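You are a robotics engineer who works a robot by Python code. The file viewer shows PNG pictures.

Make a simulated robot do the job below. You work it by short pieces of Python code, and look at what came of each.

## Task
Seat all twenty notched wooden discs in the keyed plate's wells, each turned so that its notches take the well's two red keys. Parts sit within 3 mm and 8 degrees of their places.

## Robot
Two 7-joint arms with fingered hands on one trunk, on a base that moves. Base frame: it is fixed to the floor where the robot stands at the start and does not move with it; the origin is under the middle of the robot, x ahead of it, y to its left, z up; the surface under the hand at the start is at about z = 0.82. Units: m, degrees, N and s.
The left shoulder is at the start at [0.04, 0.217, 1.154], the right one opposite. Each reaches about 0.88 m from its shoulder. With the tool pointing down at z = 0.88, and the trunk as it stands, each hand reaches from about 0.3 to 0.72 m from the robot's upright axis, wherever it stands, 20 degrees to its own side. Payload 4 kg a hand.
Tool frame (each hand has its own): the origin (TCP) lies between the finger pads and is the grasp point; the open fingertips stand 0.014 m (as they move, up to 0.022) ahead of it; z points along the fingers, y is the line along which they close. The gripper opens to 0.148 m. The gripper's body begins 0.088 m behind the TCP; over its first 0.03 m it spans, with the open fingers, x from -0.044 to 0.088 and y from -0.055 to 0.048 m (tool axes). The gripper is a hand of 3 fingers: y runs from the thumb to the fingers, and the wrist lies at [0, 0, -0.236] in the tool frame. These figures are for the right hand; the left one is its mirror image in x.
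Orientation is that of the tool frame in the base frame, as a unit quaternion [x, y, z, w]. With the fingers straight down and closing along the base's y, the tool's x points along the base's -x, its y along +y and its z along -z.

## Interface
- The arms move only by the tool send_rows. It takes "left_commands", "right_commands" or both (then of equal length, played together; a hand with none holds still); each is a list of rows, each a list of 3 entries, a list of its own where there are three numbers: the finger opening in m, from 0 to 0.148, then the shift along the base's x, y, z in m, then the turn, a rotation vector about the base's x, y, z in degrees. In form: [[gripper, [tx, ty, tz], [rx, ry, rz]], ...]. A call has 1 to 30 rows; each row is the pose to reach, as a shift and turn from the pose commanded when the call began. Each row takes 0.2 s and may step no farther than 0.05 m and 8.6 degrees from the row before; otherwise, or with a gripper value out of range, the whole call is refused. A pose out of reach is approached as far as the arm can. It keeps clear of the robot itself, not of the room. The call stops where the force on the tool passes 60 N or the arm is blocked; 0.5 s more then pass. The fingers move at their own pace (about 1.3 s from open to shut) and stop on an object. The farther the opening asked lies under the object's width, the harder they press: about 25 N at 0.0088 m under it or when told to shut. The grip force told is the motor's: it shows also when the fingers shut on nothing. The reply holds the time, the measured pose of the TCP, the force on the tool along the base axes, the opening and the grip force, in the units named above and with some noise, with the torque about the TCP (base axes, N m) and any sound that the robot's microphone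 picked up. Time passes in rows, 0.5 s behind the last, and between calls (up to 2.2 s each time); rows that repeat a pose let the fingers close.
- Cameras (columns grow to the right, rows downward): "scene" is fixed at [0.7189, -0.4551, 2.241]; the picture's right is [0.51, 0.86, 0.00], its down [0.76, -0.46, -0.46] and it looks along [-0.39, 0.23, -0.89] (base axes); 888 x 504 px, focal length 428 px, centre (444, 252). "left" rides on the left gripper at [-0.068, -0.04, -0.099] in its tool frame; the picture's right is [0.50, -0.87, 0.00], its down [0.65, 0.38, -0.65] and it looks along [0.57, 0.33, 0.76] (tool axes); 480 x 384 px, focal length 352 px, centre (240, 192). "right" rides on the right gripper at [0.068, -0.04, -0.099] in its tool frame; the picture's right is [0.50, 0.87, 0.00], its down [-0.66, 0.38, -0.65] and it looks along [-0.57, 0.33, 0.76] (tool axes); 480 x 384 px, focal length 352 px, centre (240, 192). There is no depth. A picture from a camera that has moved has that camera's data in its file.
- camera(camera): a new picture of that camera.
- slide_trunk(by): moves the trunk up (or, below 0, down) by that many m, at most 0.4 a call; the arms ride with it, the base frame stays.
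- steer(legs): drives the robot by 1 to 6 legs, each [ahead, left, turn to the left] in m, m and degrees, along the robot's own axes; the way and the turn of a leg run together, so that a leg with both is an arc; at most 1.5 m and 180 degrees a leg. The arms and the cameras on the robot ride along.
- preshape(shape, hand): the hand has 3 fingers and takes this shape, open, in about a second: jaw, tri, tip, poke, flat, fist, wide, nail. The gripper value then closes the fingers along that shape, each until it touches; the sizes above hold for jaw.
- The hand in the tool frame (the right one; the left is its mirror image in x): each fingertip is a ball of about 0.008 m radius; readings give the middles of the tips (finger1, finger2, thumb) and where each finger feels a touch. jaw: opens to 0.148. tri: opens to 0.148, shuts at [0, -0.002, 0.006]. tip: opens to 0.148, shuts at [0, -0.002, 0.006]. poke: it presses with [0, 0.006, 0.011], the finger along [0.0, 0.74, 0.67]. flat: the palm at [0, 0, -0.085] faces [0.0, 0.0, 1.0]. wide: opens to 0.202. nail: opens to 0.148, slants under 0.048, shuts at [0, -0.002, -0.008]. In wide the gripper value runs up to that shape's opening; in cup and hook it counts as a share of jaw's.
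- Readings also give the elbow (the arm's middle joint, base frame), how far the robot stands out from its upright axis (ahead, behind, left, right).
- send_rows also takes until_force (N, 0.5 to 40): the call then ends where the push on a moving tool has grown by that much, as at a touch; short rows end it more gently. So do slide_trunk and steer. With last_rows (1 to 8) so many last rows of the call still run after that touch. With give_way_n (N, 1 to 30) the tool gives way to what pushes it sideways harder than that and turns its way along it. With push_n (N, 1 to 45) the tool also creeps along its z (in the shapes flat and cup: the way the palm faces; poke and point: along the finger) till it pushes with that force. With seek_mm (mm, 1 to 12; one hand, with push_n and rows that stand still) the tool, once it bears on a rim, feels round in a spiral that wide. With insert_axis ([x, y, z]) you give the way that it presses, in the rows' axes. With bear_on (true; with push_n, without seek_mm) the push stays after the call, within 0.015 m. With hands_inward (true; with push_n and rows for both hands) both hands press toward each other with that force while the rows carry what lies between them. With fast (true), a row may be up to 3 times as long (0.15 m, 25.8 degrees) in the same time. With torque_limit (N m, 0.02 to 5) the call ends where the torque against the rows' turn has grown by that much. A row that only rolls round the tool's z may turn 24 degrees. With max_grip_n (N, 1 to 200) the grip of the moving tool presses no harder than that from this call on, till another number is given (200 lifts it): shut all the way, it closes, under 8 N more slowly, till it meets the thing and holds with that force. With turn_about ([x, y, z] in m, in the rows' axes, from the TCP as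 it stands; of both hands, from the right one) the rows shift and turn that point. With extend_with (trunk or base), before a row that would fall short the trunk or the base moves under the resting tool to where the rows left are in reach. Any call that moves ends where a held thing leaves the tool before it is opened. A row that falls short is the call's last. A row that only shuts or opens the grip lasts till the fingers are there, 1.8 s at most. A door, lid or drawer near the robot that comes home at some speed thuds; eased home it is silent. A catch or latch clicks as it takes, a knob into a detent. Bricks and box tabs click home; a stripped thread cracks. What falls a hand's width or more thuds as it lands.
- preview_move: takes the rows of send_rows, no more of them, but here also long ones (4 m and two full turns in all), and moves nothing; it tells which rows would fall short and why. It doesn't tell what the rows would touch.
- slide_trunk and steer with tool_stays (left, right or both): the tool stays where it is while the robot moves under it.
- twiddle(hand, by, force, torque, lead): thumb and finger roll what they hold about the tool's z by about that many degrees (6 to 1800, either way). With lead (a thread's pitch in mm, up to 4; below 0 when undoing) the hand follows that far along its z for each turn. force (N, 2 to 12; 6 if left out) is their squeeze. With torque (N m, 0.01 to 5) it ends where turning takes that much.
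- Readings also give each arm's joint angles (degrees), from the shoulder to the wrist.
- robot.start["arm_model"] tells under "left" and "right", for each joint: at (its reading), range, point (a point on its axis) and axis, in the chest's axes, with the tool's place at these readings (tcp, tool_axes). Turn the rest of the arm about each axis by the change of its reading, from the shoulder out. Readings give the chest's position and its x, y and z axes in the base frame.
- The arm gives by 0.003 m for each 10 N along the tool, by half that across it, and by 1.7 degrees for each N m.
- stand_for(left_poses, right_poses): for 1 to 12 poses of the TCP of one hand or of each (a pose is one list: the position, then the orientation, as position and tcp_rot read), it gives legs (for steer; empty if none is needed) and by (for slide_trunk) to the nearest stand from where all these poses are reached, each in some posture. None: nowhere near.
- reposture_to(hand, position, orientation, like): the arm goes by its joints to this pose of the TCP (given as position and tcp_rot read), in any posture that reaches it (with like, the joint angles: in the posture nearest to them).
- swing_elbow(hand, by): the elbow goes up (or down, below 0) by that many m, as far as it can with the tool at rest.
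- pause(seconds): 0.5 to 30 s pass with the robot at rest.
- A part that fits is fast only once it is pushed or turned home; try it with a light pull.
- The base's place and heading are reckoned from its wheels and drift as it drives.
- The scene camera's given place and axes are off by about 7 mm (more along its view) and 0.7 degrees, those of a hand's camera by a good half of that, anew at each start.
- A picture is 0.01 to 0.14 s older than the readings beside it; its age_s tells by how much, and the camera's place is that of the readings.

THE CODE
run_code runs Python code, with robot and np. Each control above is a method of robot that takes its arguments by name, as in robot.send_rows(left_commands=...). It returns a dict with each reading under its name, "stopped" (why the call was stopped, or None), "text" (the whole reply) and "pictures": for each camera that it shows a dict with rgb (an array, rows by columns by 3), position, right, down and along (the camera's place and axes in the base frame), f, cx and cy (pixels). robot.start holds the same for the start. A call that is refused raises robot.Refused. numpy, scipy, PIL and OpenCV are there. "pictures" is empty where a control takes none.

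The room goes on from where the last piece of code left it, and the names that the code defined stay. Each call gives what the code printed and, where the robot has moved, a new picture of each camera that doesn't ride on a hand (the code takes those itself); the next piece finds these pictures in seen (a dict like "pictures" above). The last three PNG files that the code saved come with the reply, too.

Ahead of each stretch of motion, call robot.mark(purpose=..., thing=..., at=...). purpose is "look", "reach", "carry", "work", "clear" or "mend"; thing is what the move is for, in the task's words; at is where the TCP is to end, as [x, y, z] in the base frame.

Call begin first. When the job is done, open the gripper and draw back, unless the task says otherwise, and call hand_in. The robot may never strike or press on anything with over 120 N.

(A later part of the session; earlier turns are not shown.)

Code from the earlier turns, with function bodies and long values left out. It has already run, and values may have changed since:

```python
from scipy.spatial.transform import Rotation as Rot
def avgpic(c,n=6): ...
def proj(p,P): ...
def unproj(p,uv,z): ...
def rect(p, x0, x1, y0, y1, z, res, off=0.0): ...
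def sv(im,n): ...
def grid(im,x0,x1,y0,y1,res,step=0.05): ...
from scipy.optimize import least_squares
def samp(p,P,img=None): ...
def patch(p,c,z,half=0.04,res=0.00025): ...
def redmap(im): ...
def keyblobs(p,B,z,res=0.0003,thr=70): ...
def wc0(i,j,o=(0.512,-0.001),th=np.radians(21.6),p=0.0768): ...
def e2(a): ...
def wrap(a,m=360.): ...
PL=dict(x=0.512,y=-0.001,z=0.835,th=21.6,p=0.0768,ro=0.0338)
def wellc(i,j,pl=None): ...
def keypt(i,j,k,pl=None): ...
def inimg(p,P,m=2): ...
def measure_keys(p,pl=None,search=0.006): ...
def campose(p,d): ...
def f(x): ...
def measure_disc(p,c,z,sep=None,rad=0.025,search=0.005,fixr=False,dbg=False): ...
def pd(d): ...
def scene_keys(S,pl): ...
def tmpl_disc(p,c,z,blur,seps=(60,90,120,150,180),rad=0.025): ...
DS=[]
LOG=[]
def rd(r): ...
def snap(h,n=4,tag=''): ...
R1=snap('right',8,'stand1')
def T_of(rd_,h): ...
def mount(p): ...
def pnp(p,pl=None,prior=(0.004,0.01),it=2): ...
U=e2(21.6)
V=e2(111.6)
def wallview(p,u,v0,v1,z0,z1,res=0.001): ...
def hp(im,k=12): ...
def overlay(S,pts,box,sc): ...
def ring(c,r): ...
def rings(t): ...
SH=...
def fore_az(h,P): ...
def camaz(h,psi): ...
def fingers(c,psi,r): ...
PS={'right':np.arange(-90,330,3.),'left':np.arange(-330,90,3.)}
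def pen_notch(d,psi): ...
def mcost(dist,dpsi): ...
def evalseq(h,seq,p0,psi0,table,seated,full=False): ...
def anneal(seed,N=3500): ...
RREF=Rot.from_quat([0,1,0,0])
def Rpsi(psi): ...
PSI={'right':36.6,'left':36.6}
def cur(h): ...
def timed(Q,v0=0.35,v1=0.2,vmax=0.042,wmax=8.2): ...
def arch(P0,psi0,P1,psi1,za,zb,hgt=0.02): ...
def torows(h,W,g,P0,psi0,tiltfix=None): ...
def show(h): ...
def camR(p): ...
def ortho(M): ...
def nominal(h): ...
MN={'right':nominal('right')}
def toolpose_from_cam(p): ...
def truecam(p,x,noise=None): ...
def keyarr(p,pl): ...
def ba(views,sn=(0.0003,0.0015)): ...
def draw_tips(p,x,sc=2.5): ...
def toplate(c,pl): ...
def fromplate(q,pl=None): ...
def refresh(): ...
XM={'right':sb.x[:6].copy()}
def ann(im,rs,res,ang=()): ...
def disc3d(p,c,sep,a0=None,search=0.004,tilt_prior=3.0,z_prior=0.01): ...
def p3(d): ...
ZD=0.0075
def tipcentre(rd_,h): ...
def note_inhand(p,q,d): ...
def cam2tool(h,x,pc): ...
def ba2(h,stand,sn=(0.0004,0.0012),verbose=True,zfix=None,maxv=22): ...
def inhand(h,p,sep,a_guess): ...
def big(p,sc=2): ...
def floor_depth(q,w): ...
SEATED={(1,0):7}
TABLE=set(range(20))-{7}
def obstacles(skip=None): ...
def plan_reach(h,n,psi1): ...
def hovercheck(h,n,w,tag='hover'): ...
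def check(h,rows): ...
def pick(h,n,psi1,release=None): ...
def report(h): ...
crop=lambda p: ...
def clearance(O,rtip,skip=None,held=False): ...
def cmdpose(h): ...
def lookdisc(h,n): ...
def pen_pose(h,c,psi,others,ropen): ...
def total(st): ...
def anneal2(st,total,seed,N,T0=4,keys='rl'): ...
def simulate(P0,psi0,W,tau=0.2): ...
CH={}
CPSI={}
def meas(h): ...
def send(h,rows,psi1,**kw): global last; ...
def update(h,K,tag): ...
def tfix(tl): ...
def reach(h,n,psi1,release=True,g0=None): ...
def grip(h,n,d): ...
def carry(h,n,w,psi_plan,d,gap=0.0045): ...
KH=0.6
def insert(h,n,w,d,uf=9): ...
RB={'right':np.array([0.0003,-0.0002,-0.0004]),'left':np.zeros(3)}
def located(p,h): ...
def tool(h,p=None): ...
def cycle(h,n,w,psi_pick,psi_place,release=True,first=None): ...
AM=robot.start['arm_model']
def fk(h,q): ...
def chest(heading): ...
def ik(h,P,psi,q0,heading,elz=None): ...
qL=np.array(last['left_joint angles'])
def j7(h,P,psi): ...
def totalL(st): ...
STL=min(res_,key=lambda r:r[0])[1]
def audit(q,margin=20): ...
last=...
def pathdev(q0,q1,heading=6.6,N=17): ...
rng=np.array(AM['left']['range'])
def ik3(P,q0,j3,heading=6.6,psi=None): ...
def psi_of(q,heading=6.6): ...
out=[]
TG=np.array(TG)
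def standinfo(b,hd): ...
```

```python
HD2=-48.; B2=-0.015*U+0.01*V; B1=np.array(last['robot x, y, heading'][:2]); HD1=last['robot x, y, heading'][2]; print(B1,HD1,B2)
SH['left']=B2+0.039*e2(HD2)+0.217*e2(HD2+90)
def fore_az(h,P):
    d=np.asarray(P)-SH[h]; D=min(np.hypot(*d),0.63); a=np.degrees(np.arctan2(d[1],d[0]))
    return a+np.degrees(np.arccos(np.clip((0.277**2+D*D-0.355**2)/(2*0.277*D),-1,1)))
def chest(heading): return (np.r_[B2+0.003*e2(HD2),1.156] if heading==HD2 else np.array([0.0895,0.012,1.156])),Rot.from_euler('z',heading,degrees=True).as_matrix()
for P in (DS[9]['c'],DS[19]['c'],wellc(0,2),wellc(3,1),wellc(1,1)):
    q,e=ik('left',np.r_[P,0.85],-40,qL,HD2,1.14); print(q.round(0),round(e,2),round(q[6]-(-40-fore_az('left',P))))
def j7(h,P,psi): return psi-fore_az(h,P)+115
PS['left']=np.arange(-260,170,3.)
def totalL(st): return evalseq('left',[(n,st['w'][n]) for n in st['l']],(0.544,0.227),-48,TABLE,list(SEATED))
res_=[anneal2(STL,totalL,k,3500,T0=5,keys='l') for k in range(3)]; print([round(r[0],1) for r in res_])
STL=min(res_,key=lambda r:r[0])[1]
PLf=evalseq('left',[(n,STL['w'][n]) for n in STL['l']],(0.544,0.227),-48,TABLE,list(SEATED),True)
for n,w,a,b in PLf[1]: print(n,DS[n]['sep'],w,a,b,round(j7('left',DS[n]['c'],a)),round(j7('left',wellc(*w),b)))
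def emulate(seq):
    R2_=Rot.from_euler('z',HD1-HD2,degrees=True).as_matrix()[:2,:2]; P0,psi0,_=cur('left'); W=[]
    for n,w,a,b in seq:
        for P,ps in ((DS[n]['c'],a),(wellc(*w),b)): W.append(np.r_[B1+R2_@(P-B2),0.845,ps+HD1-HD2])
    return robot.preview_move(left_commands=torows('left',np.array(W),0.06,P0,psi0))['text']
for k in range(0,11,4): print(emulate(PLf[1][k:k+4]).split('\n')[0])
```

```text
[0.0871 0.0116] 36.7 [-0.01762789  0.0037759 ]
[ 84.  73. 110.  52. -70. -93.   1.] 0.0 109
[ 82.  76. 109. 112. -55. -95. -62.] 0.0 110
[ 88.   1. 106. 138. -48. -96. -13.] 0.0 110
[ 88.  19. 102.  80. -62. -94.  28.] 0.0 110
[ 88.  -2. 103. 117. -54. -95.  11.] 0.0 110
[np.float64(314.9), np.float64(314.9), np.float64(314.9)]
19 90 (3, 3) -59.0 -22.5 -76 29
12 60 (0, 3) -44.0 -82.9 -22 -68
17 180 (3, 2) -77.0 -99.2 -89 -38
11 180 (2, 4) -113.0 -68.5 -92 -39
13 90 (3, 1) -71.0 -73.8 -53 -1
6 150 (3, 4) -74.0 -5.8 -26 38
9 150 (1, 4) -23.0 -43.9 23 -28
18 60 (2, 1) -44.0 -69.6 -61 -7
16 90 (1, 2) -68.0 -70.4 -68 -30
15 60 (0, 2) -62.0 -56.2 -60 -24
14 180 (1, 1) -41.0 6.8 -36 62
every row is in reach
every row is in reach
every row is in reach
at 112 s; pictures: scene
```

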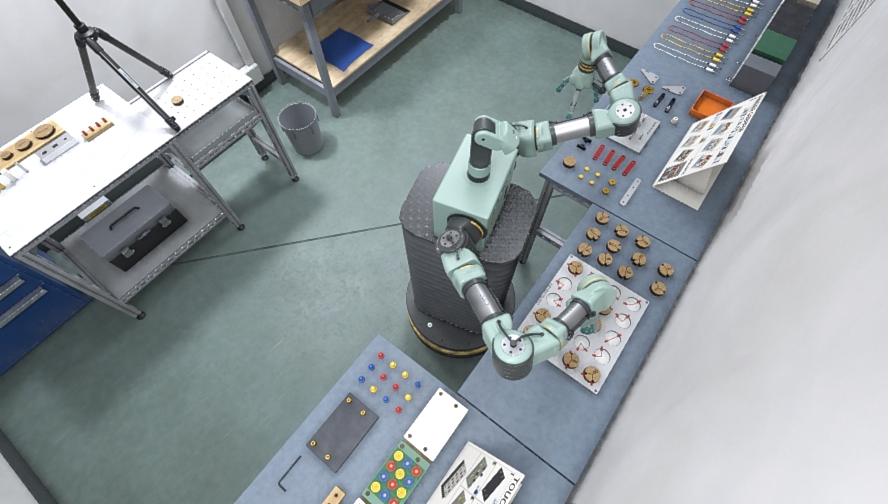

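```python
th=np.radians(HD2-HD1); Vm=np.array([[np.sin(th),-(1-np.cos(th))],[1-np.cos(th),np.sin(th)]])/th
D=B2-B1; Db=np.array([D@e2(HD1),D@e2(HD1+90)]); al=np.linalg.solve(Vm,Db); print(al)
print('poster corner',np.hypot(*(unproj(q if False else truecam(LOG[[i for i,p in enumerate(LOG) if p['tag']=='park'][0]],XM['right']),np.array([890,805])/2.5,0.82)[:2]-B2)))
robot.mark(purpose='reach',thing='notched wooden discs left of the keyed plate',at=[0.544,0.227,1.08])
last=robot.steer(legs=[[float(al[0]),float(al[1]),float(HD2-HD1)]]); STAND=2; PSI['left']=-48.; PSI['right']+=HD2-HD1
print([l for l in last['text'].split('\n') if not l.startswith('right')])
L1=snap('left',8,'stand2')
sv(big(L1,2.5),'a.png')
```

```text
[-0.11350553 -0.01985596]
poster corner 0.7951936604497555
['t: 116.7', 'left_position: [0.5425, 0.2317, 1.0808]', 'left_tcp_rot: [0.405, 0.914, 0.0, -0.002]', 'left_contact_force: [-0.4, -0.2, 0.2]', 'left_wrist_torque: [-0.01, 0.0, 0.01]', 'left_gripper_width: 0.1479', 'left_grasp_force: 0.1', 'left_shape: jaw', 'left_fingertips: [[-0.0715, 0.0412, 0.006], [0.0712, 0.0419, 0.0062], [-0.0002, -0.0816, 0.0057]]', 'left_joint angles: [107.6, 16.2, 69.6, 110.6, -69.9, -120.9, 0.1]', 'left_elbow: [0.4841, -0.036, 1.271]', 'trunk travel left (down, up): [-0.327, 0.178]', 'robot x, y, heading: [-0.0133, 0.0018, -48.0]', 'stands out: [0.512, 0.276, 0.623, 0.545]', 'chest position: [-0.0145, -0.0011, 1.1556]', 'chest axes: [[0.6734, -0.7393, -0.0039], [0.7393, 0.6734, -0.0005], [0.003, -0.0026, 1.0]]']
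at 117 s; pictures: scene, a.png
```

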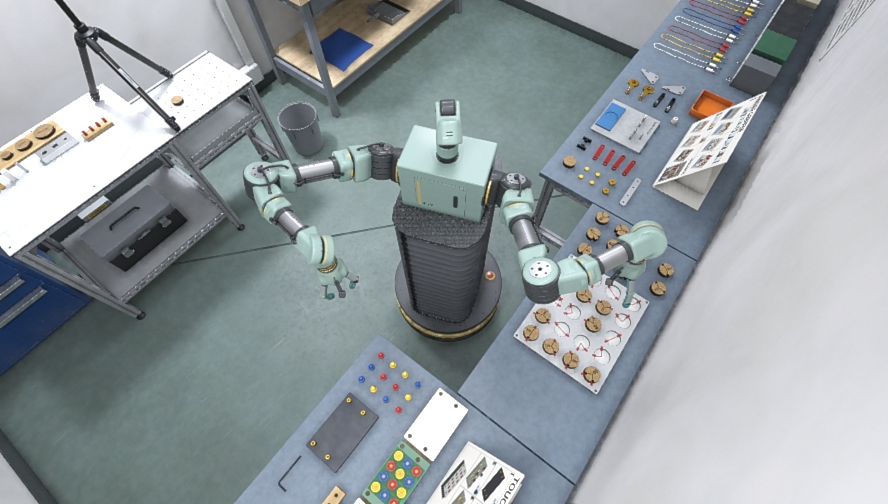

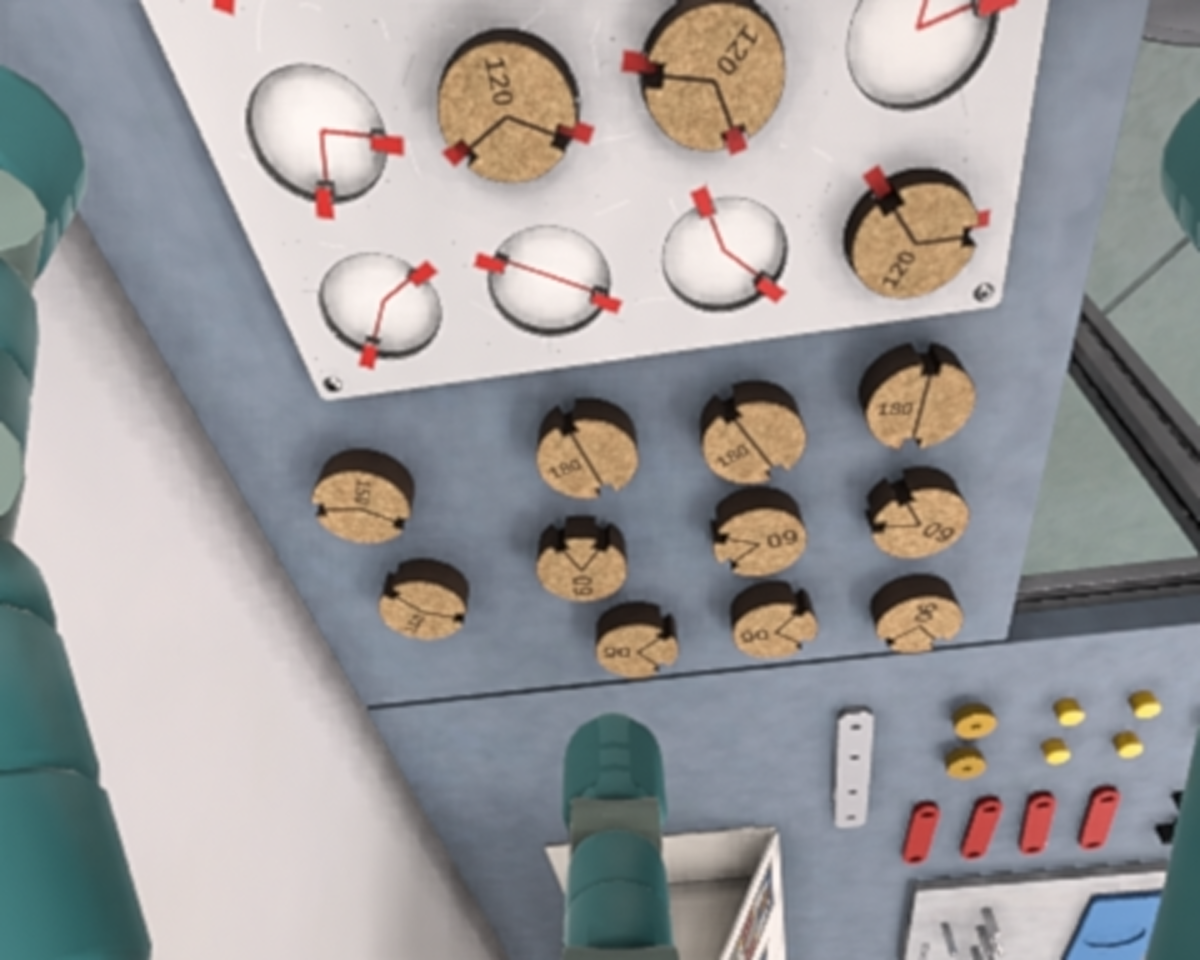

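```python
mr=nominal('right'); ml=nominal('left'); Mx=np.diag([-1,1,1.])
print(mr[0]*1e3,ml[0]*1e3); mirR=Mx@mr[1]@np.diag([-1,1,1.]); print(Rot.from_matrix(mirR@ml[1].T).as_rotvec(degrees=True),len([p for p in LOG if p['hand']=='left']))
MN['left']=(Mx@mr[0],mirR); XM['left']=np.zeros(6); RB['left']=np.zeros(3)
PL1=dict(PL)
q,mk,s=pnp(truecam(L1,XM['left']),prior=(0.008,0.015),it=3); L1['keys']=mk; print(len(mk),s.x[:3]*1e3,np.degrees(s.x[3:]),np.std(s.fun[:-6])*0.12,np.round([m['w']*1e3 for m in mk],1))
audit(q)
for n in sorted(TABLE):
    d=disc3d(q,np.r_[DS[n]['c'],PL['z']+ZD],DS[n]['sep'],DS[n]['a'],z_prior=0.0003,tilt_prior=0.1)
    print(n,None if d is None else (((d['c'][:2]-DS[n]['c'])*1e3).round(1),round(d['a']-DS[n]['a'],1),d['n'],round(d['score'],2)))
ba2('left',2,zfix=0.8322)
sv(draw_tips(L1,XM['left'],2),'a.png'); sv(draw_tips(R1,XM['right'],2)[:,::-1],'b.png')
```

```text
[ 68.34481689 -39.57563212 -99.50952156] [-68.69742653 -38.83195541 -99.70420365]
[ 0.03277365  0.00545522 -0.10932405] 4
14 [ 1.60724159  0.2458873  -5.06776182] [0.13549175 0.12219137 0.31808462] 0.13341910114751204 [7.8 7.1 7.3 7.4 7.  7.  7.2 7.1 7.  7.1 7.1 7.2 6.9 6.9]
(0, 4) [-0.6  0.8  9.9] tilt [-0.2 -0. ] ang -1.1 n 146 sc 0.39
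(1, 3) [-0.3  0.1 10.5] tilt [ 1.  -0.4] ang 1.5 n 125 sc 0.46
(2, 3) [ 0.1 -0.1 12.1] tilt [-0.8 -0.1] ang -0.8 n 153 sc 0.44
6 (array([0.3, 0.1]), -0.0, 83, 0.24)
9 (array([0.6, 0.5]), -1.1, 61, 0.19)
11 (array([ 0.2, -0.2]), -0.1, 107, 0.34)
12 (array([0.4, 0.3]), -2.1, 72, 0.27)
13 (array([ 0.6, -0.1]), 0.5, 56, 0.23)
14 (array([ 0.2, -0.3]), 0.0, 107, 0.36)
15 (array([ 0.5, -0.5]), 0.8, 80, 0.22)
16 (array([ 1. , -0.8]), -1.6, 59, 0.22)
17 (array([ 0.7, -0.2]), -0.2, 123, 0.33)
18 (array([ 0.9, -0.6]), 0.2, 83, 0.24)
19 (array([ 1.2, -0.7]), -2.4, 56, 0.2)
BA 1 mount [-0.01  0.01  4.98] [ 0.01  0.15 -0.  ] plate [ 0.5109  0.0025  0.8322 21.4623] sd [4.22 4.12 0.3 ]
at 117 s; pictures: a.png, b.png
```

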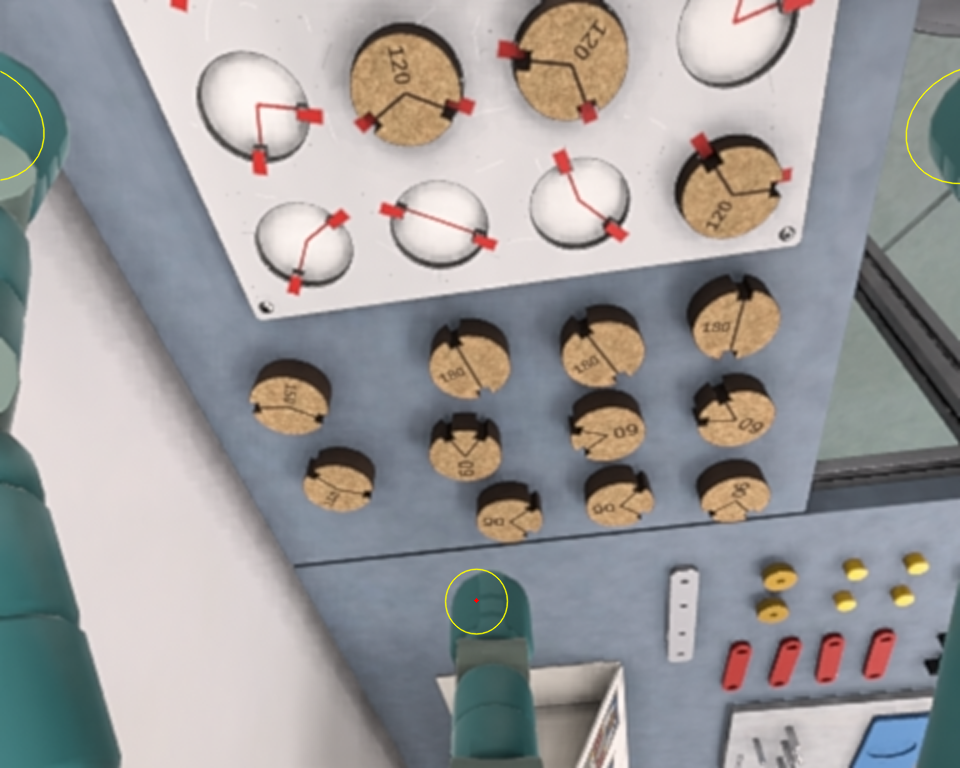

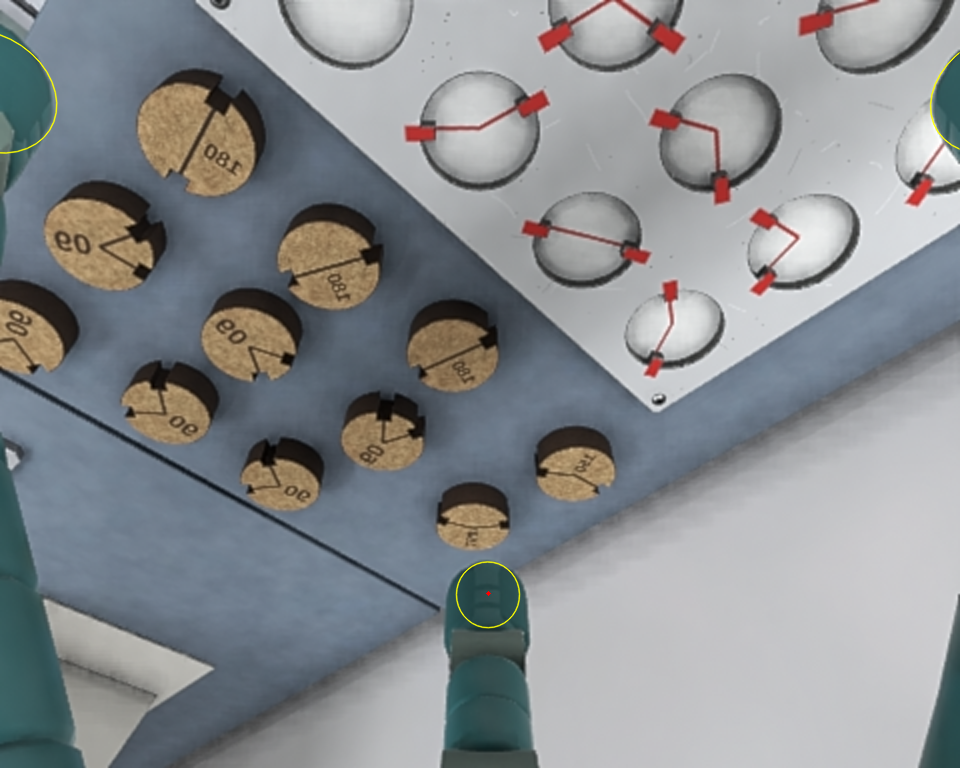

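```python
def ballbox(h,x,f_):
    mp,mR=MN[h]; pc=(Rot.from_rotvec(x[3:6]).as_matrix()@mR).T@(np.array(f_)-mp-x[:3]); d=pc/np.linalg.norm(pc); a=np.cross(d,[0,1.,0]); a/=np.linalg.norm(a); b=np.cross(d,a)
    E=e2(np.arange(0,360,2.)); C=pc+0.008*(E[:,:1]*a+E[:,1:]*b); u=240+351.8*C[:,0]/C[:,2]; v=192+351.8*C[:,1]/C[:,2]; return u.min(),u.max(),v.min(),v.max()
F=L1['rd']['left_fingertips']
def f(y):
    x=XM['left'].copy(); x[:2]=y[:2]; x[5]=y[2]; bs=sorted([ballbox('left',x,f_) for f_ in F])
    return np.r_[bs[0][1]-67/2,(bs[1][0]+bs[1][1])/2-490.5/2,bs[1][2]-572/2,bs[2][0]-930/2,y[2]/0.005]
s=least_squares(f,[0,0,0.],x_scale=0.001); print(s.x[:2]*1e3,np.degrees(s.x[2]),s.fun.round(2))
MPRI={'right':(np.zeros(2),0.004),'left':(s.x[:2].copy(),0.0008)}
def ba2(h,stand,sn=(0.0005,0.0012),verbose=True,zfix=0.8322,maxv=22):
    views=[p for p in LOG if p['hand']==h and p['stand']==stand and len(p.get('keys',[]))>=3]
    if len(views)>maxv: views=views[:3]+views[-(maxv-3):]
    inh=[p for p in LOG if p['hand']==h and 'dcam' in p]
    def un(x): return dict(PL,x=x[6],y=x[7],z=x[8],th=x[9])
    def f(x):
        pl=un(x); r=[(x[:2]-MPRI[h][0])/MPRI[h][1],x[3:6]/0.006,[(x[8]-zfix)/0.0001]]
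        for n,p in enumerate(views):
            nz=x[10+6*n:16+6*n]; P,uv=keyarr(p,pl)
            e=(proj(truecam(p,x[:6],nz),P)-uv).ravel()/0.18; e=e/(1+(e/3)**2)**0.25
            r+=[e,nz[:3]/sn[0],nz[3:]/sn[1]]
        for p in inh: r.append((cam2tool(h,x,p['dcam'])[:2]-tipcentre(p['rd'],h))/0.0007)
        return np.concatenate(r)
    x0=np.r_[XM[h],PL['x'],PL['y'],PL['z'],PL['th'],np.zeros(6*len(views))]
    s=least_squares(f,x0,x_scale='jac'); sd=np.sqrt(np.diag(np.linalg.inv(s.jac.T@s.jac)))
    XM[h]=s.x[:6].copy(); PL.update({k:float(v) for k,v in un(s.x).items()}); refresh()
    if verbose: print('BA',len(views),'mount',(s.x[:3]*1e3).round(2),np.degrees(s.x[3:6]).round(2),'plate',s.x[6:10].round(4),'sd',(sd[6:9]*1e3).round(2))
    if verbose>1: print((s.x[10:].reshape(-1,6)*[1e3,1e3,1e3,57.3,57.3,57.3]).round(2))
ba2('left',2)
h='left'; HAND=h; located(L1,h); CH[h],CPSI[h],_=meas(h)
p,q,d=reach(h,19,-59,release=False,g0=0.148)
first=(p,q,d)
sv(draw_tips(p,XM[h],2.5),'a.png')
```

```text
[-1.95544164  2.94041073] 0.04955031509732946 [ 0.61 -0.16 -1.36 -0.52  0.17]
BA 1 mount [-1.96  2.94  4.93] [ 0.01  0.14 -0.  ] plate [ 0.5144  0.003   0.8322 21.4619] sd [1.65 1.4  0.1 ]
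reach 19 psi -59 clear 7.3 up 0 rows 14 [0.2898 0.514  0.8612]
t=120.9 left pos [0.2893 0.5149 0.8601] psi -58.8 tilt [0.06 0.1 ] F [-0.3, 0.9, -0.1] w 0.0595 gf 0.0 j [85.5, 75.6, 104.2, 111.1, -55.7, -97.5, -78.7] stop: None
 above: keys 0 c=[0.2879 0.5121 0.8388] tilt=[-0.6 -0.2] a=55.8 da=-0.6 sc=0.58 n=156 rms=0.05 off [-1.3 -3.1 21.5] vs map [-1.9 -2. ] -4.2
  innov [ 0.1  0.7 -0.9] 0.2
at 121 s; pictures: scene, a.png
```

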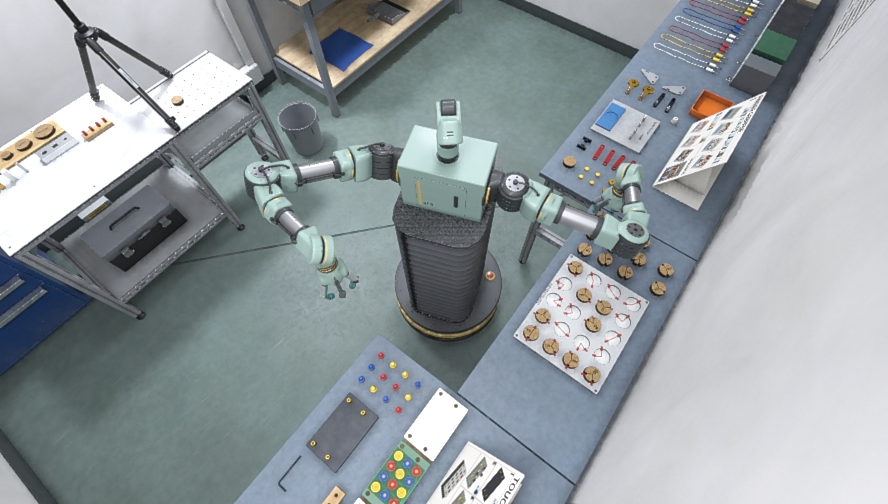

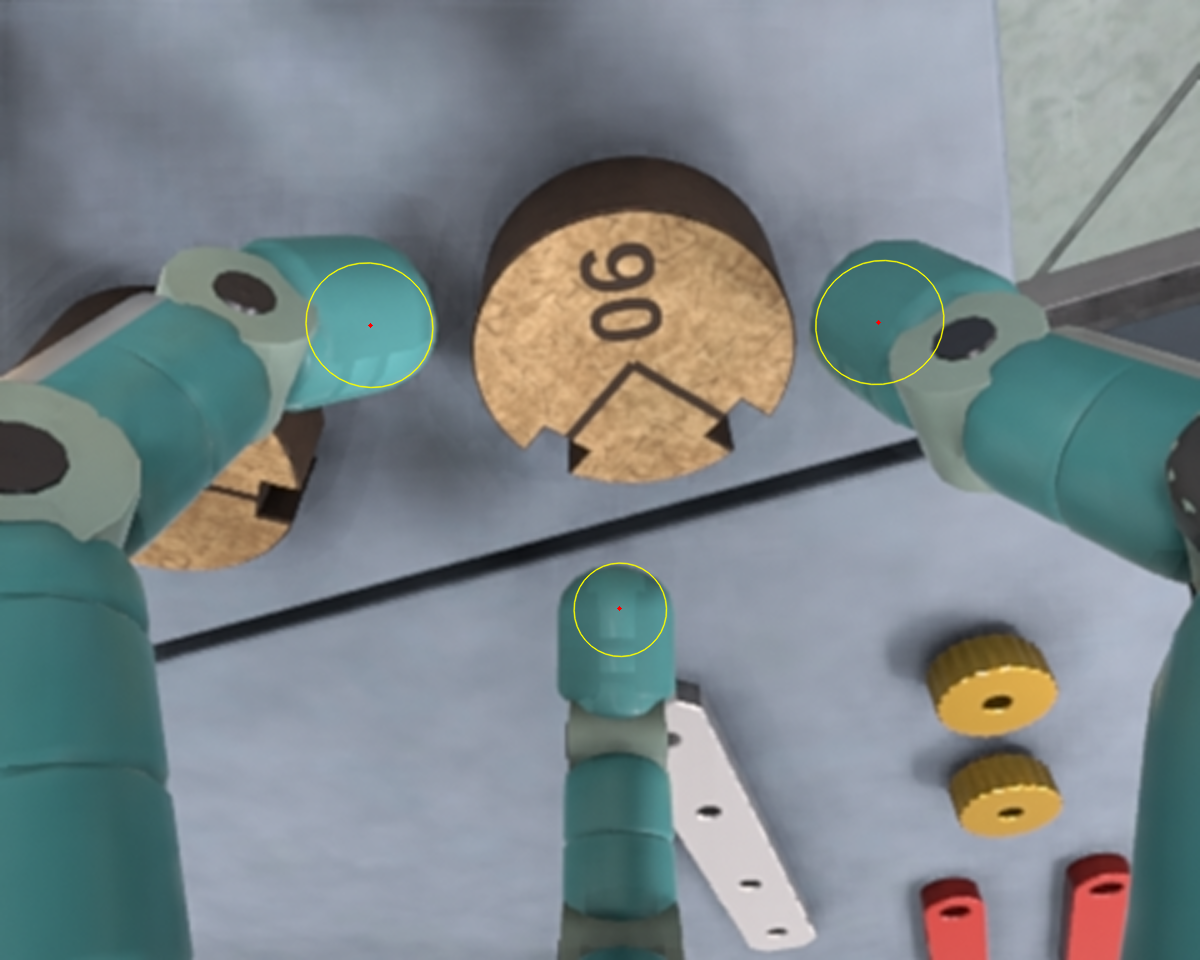

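```python
p,d=grip(h,19,d); assert -2.5e-3<d['off'][2]<3.3e-3 and np.abs(d['tilt']).max()<2.5
pg=p
p,q,d=carry(h,19,(3,3),-22,d)
q_,mk,s=pnp(truecam(p,XM[h]),prior=(0.003,0.005)); p['keys']=mk
ba2('left',2,verbose=2)
p,q,d=hovercheck(h,19,(3,3)); p['keys']=[]
sv(np.hstack([big(pg,1.5),big(p,1.5)]),'a.png'); print(CH[h],tool(h)[0])
```

```text
t=123.1 left pos [0.2863 0.5117 0.8415] psi -58.8 tilt [0.06 0.1 ] F [-0.3, 0.3, -0.5] w 0.047 gf 12.0 j [85.6, 76.3, 108.0, 111.3, -56.2, -92.8, -81.9] stop: None
  innov [-1.1 -0.3  0.6] 0.1
 grip c=[0.2871 0.5129 0.839 ] tilt=[ 0.  -0.8] a=56.5 da=-0.5 sc=0.59 n=102 rms=0.04 off [0.6 0.5 1.4] turned 0.7 touch z [0.0064, 0.0056, 0.0056]
carry 19 -> (3, 3) turn 39.9 psi -18.9 clear 6.9 up 0 rows 15 [0.6436 0.298  0.8576]
t=126.6 left pos [0.6441 0.2974 0.8589] psi -19.1 tilt [-0.07  0.25] F [0.3, 0.5, -0.1] w 0.0469 gf 11.7 j [95.5, 33.2, 104.0, 87.7, -70.0, -87.4, 24.7] stop: None
 hover: keys 5 (array([1.5, 0.4, 1. ]), 0.13) tilt [ 0.2 -0.4] sc 0.59 n 103 off [1.  0.7 2.1] ERR [-1.28  0.3 ] -0.11 deg, top 26.3
  innov [ 1.5 -0.7  3. ] -0.1
BA 2 mount [-2.64  2.62  4.45] [ 0.15  0.15 -0.04] plate [ 0.5136  0.0015  0.8322 21.5073] sd [1.3  0.72 0.1 ]
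[[-0.43 -0.22 -0.22 -0.   -0.    0.04]
 [ 0.43  0.22  0.22  0.    0.02 -0.04]]
 hover: keys 5 (array([ 0.1, -0.2,  0.7]), 0.12) tilt [ 0.1 -0.4] sc 0.59 n 103 off [0.4 0.1 1.7] ERR [-1.35  0.25] -0.15 deg, top 26.4
[0.64452685 0.29753031 0.85943886] [0.6437792 0.2966904 0.8603316]
at 127 s; pictures: scene, a.png
```

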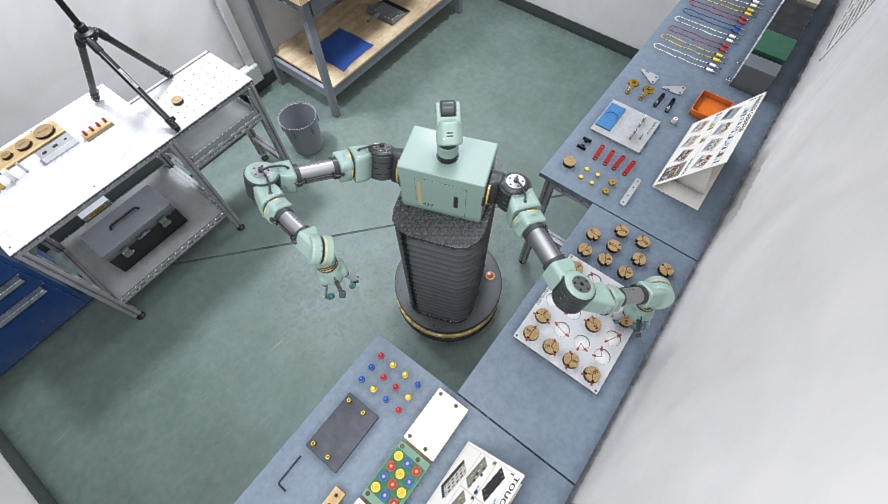

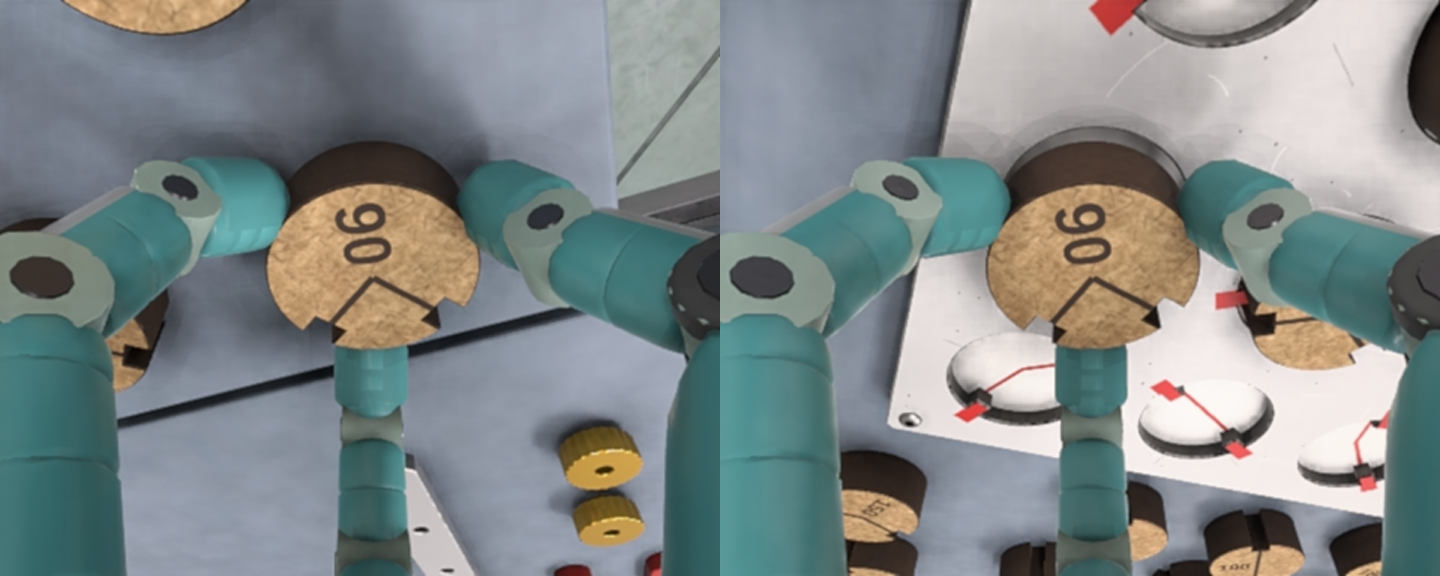

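```python
CH[h]=np.array([0.6436,0.298,0.8576]); update(h,KH,'hover')
p,q,d=insert(h,19,(3,3),d)
sv(big(p,2),'a.png')
```

```text
innov [ 0.2 -1.3  2.7] -0.0
 shift [ -1.3  -0.3 -14.1]
t=128.1 left pos [0.6414 0.2978 0.8458] psi -19.1 tilt [0. 0.] F [1.3, -1.3, 5.5] w 0.047 gf 11.6 j [93.8, 33.5, 105.6, 87.7, -68.8, -86.1, 23.5] stop: None
 seated: keys 4 (array([ 0.3, -0.4,  0.4]), 0.1) tilt [ 0.4 -0.7] sc 0.59 n 102 off [ 0.2 -0.1  1.5] ERR [ 0.7  -0.65] 0.04 deg, top 13.3
  innov [-1.1  1.   0.1] 0.1
 touch z [0.007, 0.0071, 0.0059]
at 128 s; pictures: scene, a.png
```

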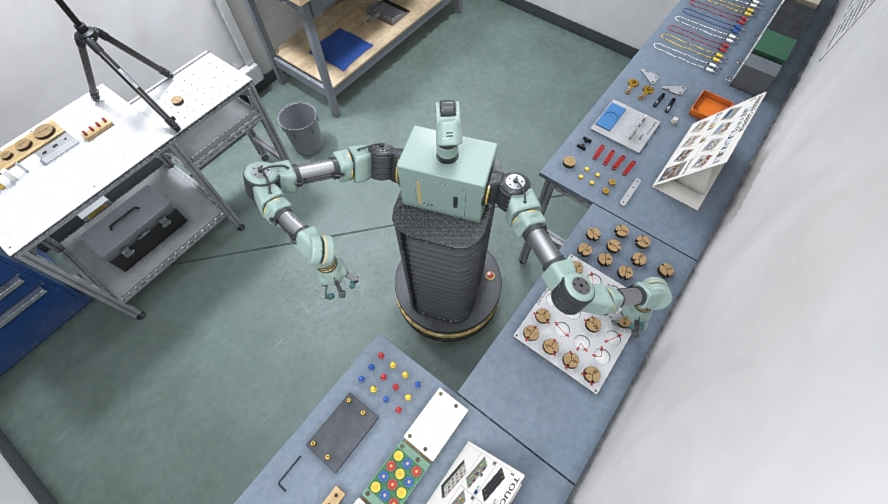

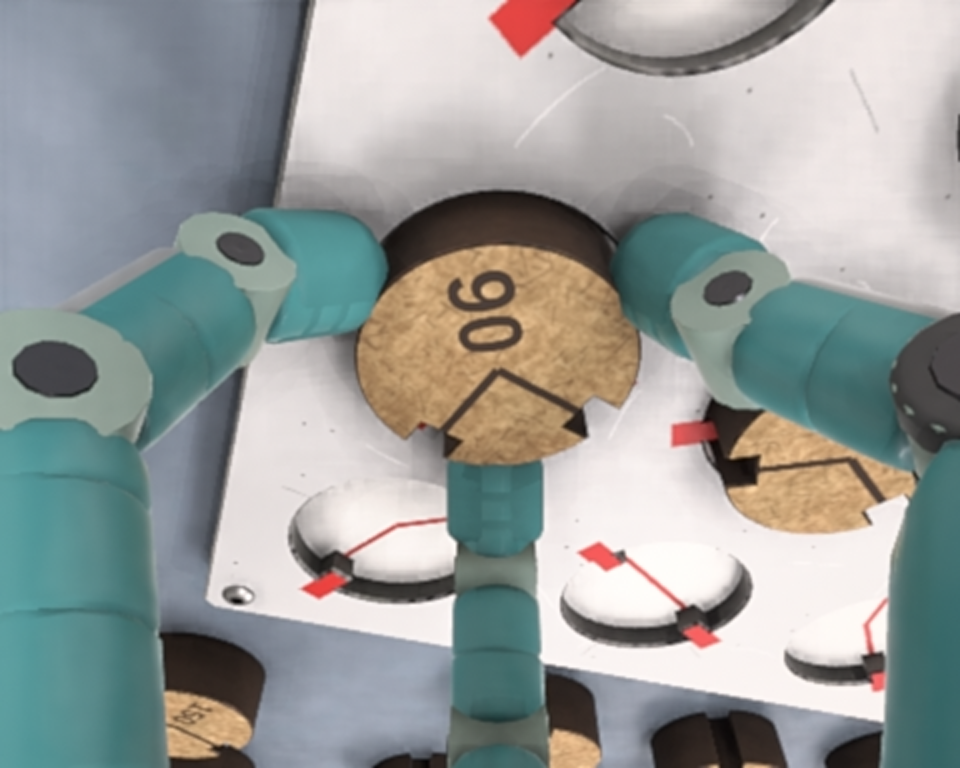

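```python
SEATED[(3,3)]=19
ba2('left',2); cycle('left',12,(0,3),-44,-82.9)
ba2('left',2); cycle('left',17,(3,2),-77,-99.2)
```

```text
BA 3 mount [-2.73  2.57  4.44] [ 0.18  0.2  -0.05] plate [ 0.5137  0.0016  0.8322 21.5521] sd [1.22 0.61 0.1 ]
reach 12 psi -44 clear 3.6 up 9 rows 11 [0.4944 0.5064 0.8612]
t=130.9 left pos [0.4937 0.5069 0.8619] psi -44.0 tilt [0.26 0.02] F [-0.6, 0.1, 0.0] w 0.0607 gf 0.2 j [92.6, 61.7, 99.7, 87.7, -63.8, -93.2, -27.7] stop: None
 above: keys 0 c=[0.4943 0.5067 0.8393] tilt=[-0.1 -0.1] a=-106.5 da=-0.1 sc=0.59 n=157 rms=0.07 off [-1.  -0.5 22.8] vs map [-0.2  0.2] -1.9
  innov [-0.5  1.2  0.9] -0.0
t=133.1 left pos [0.4926 0.5072 0.8389] psi -44.0 tilt [0.26 0.02] F [-0.2, -0.3, 0.5] w 0.0483 gf 12.0 j [86.6, 62.2, 106.8, 86.6, -62.3, -90.7, -28.5] stop: None
  innov [-1.3  1.1 -2.1] 0.1
 grip c=[0.4924 0.5082 0.84  ] tilt=[ 0.2 -0.3] a=-105.3 da=-0.3 sc=0.59 n=108 rms=0.05 off [ 0.4 -0.5 -1.4] turned 1.2 touch z [0.0053, 0.0051, 0.0046]
carry 12 -> (0, 3) turn -38.1 psi -82.1 clear 4.1 up 0 rows 12 [0.4305 0.2133 0.8548]
t=136.0 left pos [0.4288 0.211  0.8558] psi -82.1 tilt [-0.02  0.32] F [-0.4, 0.4, -0.2] w 0.0483 gf 11.9 j [87.7, 14.9, 104.3, 141.1, -47.2, -100.3, -70.5] stop: None
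 hover: keys 10 (array([0.9, 1.1, 0. ]), 0.32) tilt [-0.8  0.1] sc 0.59 n 105 off [ 0.5 -0.6 -1.1] ERR [0.7  1.38] 0.19 deg, top 24.5
  innov [-0.6 -1.3  0.7] -0.2
 shift [  0.4   0.9 -10.3]
t=137.5 left pos [0.4302 0.2128 0.8468] psi -82.1 tilt [0.24 0.1 ] F [0.7, 0.8, 3.3] w 0.0481 gf 12.1 j [86.7, 15.0, 106.2, 140.8, -45.3, -99.6, -70.9] stop: None
 seated: keys 9 (array([0.4, 1.4, 0.1]), 0.35) tilt [-0.7 -0.8] sc 0.59 n 109 off [ 0.7 -0.7 -1.1] ERR [ 0.2  -0.38] 0.09 deg, top 15.3
  innov [-0.4  0.   0.3] -0.0
 touch z [0.0065, 0.0051, 0.0062]
BA 5 mount [-2.53  2.99  4.16] [ 0.22  0.15 -0.33] plate [ 0.5143  0.001   0.8322 21.7851] sd [0.7  0.31 0.1 ]
reach 17 psi -77 clear 4.2 up 15 rows 10 [0.359  0.3623 0.8612]
t=139.9 left pos [0.357 0.362 0.861] psi -77.1 tilt [0.12 0.34] F [0.2, 0.2, 1.3] w 0.0602 gf 0.0 j [81.3, 47.3, 106.3, 134.7, -45.6, -105.4, -89.3] stop: None
 above: keys 0 c=[0.3594 0.3635 0.84  ] tilt=[-0.6  0. ] a=103.8 da=-0.9 sc=0.59 n=156 rms=0.07 off [ 1.1  2.6 21.3] vs map [0.4 1.2] -0.2
  innov [-1.9 -0.5  0.1] -0.2
t=142.1 left pos [0.3599 0.3629 0.8423] psi -77.1 tilt [0.12 0.34] F [-0.6, 0.2, -0.1] w 0.0485 gf 12.2 j [79.9, 47.1, 110.8, 133.3, -43.8, -102.6, -89.8] stop: None
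  innov [-0.1 -0.5  0.1] -0.0
 grip c=[0.3592 0.364  0.84  ] tilt=[-0.3 -0.4] a=103.8 da=-0.8 sc=0.59 n=104 rms=0.05 off [0.6 0.4 1.1] turned -0.0 touch z [0.0054, 0.0049, 0.0052]
carry 17 -> (3, 2) turn -22.0 psi -99.1 clear 6.6 up 0 rows 13 [0.6691 0.2262 0.8573]
t=145.1 left pos [0.6683 0.2244 0.8573] psi -98.8 tilt [0.1  0.24] F [0.2, -0.1, -0.1] w 0.0483 gf 12.4 j [87.9, 23.8, 100.0, 86.3, -59.2, -97.0, -42.1] stop: None
 hover: keys 2 (array([-0. ,  0. ,  3.5]), 0.1) tilt [-0.6 -0.4] sc 0.59 n 105 off [0.9 0.1 1.5] ERR [0.32 1.39] 0.17 deg, top 27.1
  innov [-0.2 -1.6  3.6] 0.2
 shift [  0.2   0.8 -14.4]
t=146.8 left pos [0.6713 0.2265 0.8464] psi -99.1 tilt [0.09 0.07] F [-1.4, -1.0, 6.8] w 0.0485 gf 12.4 j [86.3, 24.3, 101.2, 85.1, -58.3, -96.0, -42.3] stop: None
 seated: keys 2 (array([-0.3, -0.5,  2.4]), 0.1) tilt [-0.7 -0.5] sc 0.59 n 105 off [ 0.9 -0.6  1.4] ERR [-0.07 -0.24] -0.02 deg, top 14.7
  innov [0.9 0.3 1.3] -0.3
 touch z [0.0071, 0.0059, 0.0076]
at 147 s; pictures: scene, d12.png, d17.png
```

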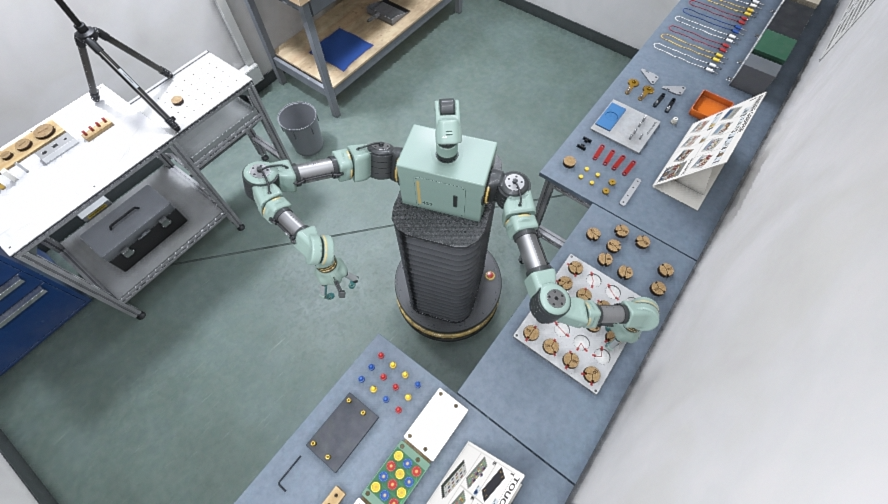

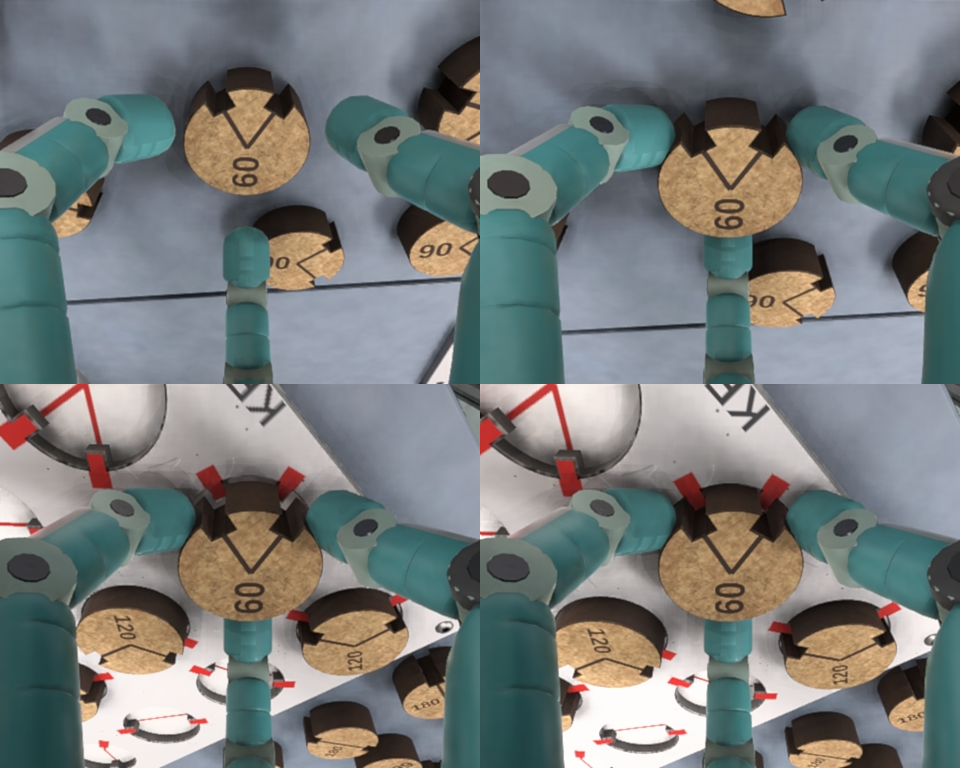

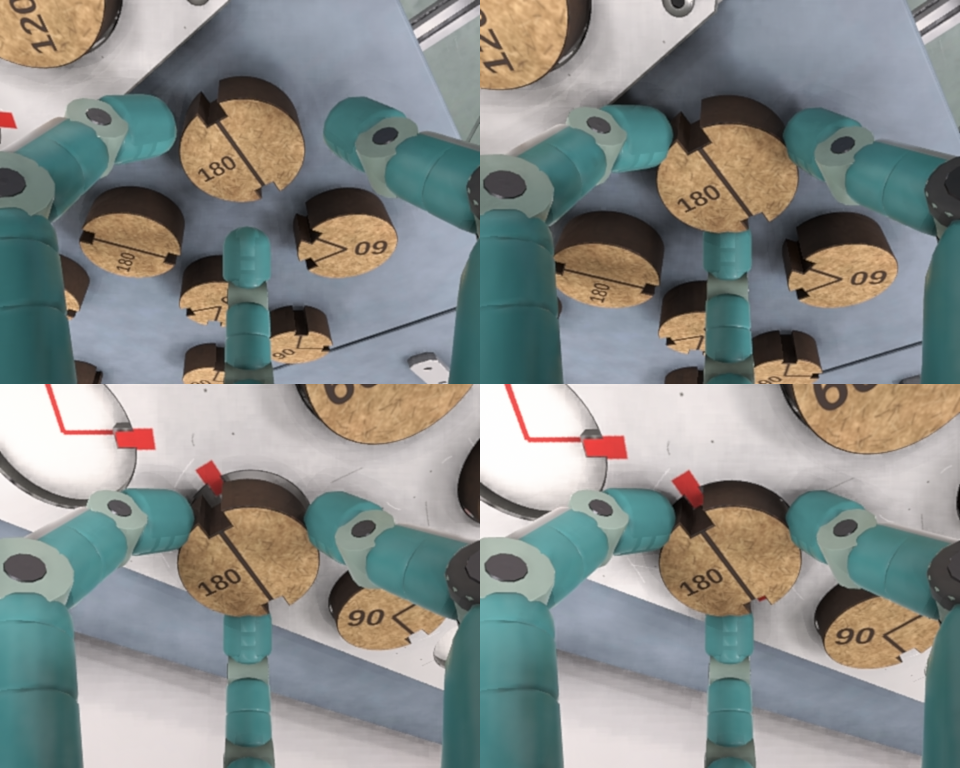

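```python
for p in LOG:
    if p['hand']=='left' and p.get('keys'):
        P,uv=keyarr(p,PL); q0=truecam(p,XM['left'])
        s=least_squares(lambda x:np.r_[(proj(campose(q0,x),P)-uv).ravel()/0.15,x[:3]/0.002,x[3:]/0.003],np.zeros(6),x_scale=0.001,loss='soft_l1')
        r=s.fun[:-6].reshape(-1,2)*0.15
        print(p['tag'],(s.x[:3]*1e3).round(1),np.degrees(s.x[3:]).round(2))
        if p['tag']!='stand2': print('   ',[((m['i'],m['j'],m['k']),tuple(m['uv'].round().astype(int).tolist()),tuple(e.round(1).tolist()),round(m['w']*1e3,1)) for m,e in zip(p['keys'],r)])
```

```text
stand2 [-0.8 -0.8 -0.5] [ 0.06 -0.08  0.02]
hover [-0.   0.2  0. ] [ 0.05 -0.01 -0.05]
    [((1, 4, 0), (433, 327), (0.1, -0.0), np.float64(7.1)), ((2, 3, 0), (330, 201), (0.1, -0.1), np.float64(7.3)), ((2, 4, 0), (292, 256), (-0.2, 0.1), np.float64(7.2)), ((2, 4, 1), (351, 305), (-0.2, 0.0), np.float64(7.2)), ((3, 4, 0), (160, 279), (0.1, 0.0), np.float64(6.9))]
seated [-0.2 -0.7 -0.2] [-0.    0.16 -0.13]
    [((2, 3, 0), (336, 218), (0.1, -0.1), np.float64(7.3)), ((2, 4, 0), (294, 274), (-0.2, 0.1), np.float64(7.1)), ((2, 4, 1), (356, 323), (-0.0, 0.0), np.float64(7.1)), ((3, 4, 0), (155, 297), (0.1, -0.0), np.float64(6.9))]
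hover [ 0.4 -0.   0. ] [ 0.06 -0.01  0.12]
    [((0, 2, 1), (103, 104), (-0.2, -1.3), np.float64(7.3)), ((0, 3, 0), (297, 87), (-0.1, 0.1), np.float64(7.5)), ((0, 3, 1), (204, 85), (0.4, 0.4), np.float64(7.3)), ((1, 3, 1), (196, 261), (-0.3, -0.2), np.float64(6.9)), ((1, 4, 0), (295, 301), (0.1, -0.0), np.float64(6.8)), ((1, 4, 1), (192, 284), (0.3, -0.0), np.float64(6.7)), ((2, 3, 1), (112, 292), (-0.1, -0.0), np.float64(6.8)), ((2, 4, 0), (119, 348), (0.0, 0.1), np.float64(6.9)), ((2, 4, 1), (207, 337), (0.1, 0.1), np.float64(6.9)), ((3, 4, 1), (104, 357), (0.0, -0.0), np.float64(7.0))]
seated [0.2 0.5 0.2] [-0.08 -0.01 -0.04]
    [((0, 2, 1), (93, 110), (0.0, 1.1), np.float64(7.3)), ((0, 4, 1), (290, 242), (0.7, -0.2), np.float64(7.0)), ((1, 3, 1), (194, 273), (-0.6, -0.2), np.float64(6.8)), ((1, 4, 0), (297, 312), (0.0, 0.0), np.float64(6.6)), ((1, 4, 1), (190, 296), (0.0, -0.0), np.float64(6.7)), ((2, 3, 1), (107, 303), (-0.2, -0.1), np.float64(6.7)), ((2, 4, 0), (115, 359), (-0.1, 0.1), np.float64(6.6)), ((2, 4, 1), (206, 348), (0.1, 0.2), np.float64(6.7)), ((3, 4, 1), (100, 367), (0.0, -0.1), np.float64(6.8))]
hover [-0.6 -0.2  4. ] [ 0.01  0.   -0.01]
    [((3, 1, 0), (154, 55), (-0.0, -0.0), np.float64(7.4)), ((3, 2, 1), (203, 81), (0.0, 0.0), np.float64(7.4))]
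seated [ 0.2 -0.8  3.1] [ 0.01 -0.01 -0.04]
    [((3, 1, 0), (146, 64), (-0.0, -0.0), np.float64(7.4)), ((3, 2, 1), (200, 91), (0.0, 0.0), np.float64(7.4))]
at 147 s; pictures: none, as the robot has not moved
```

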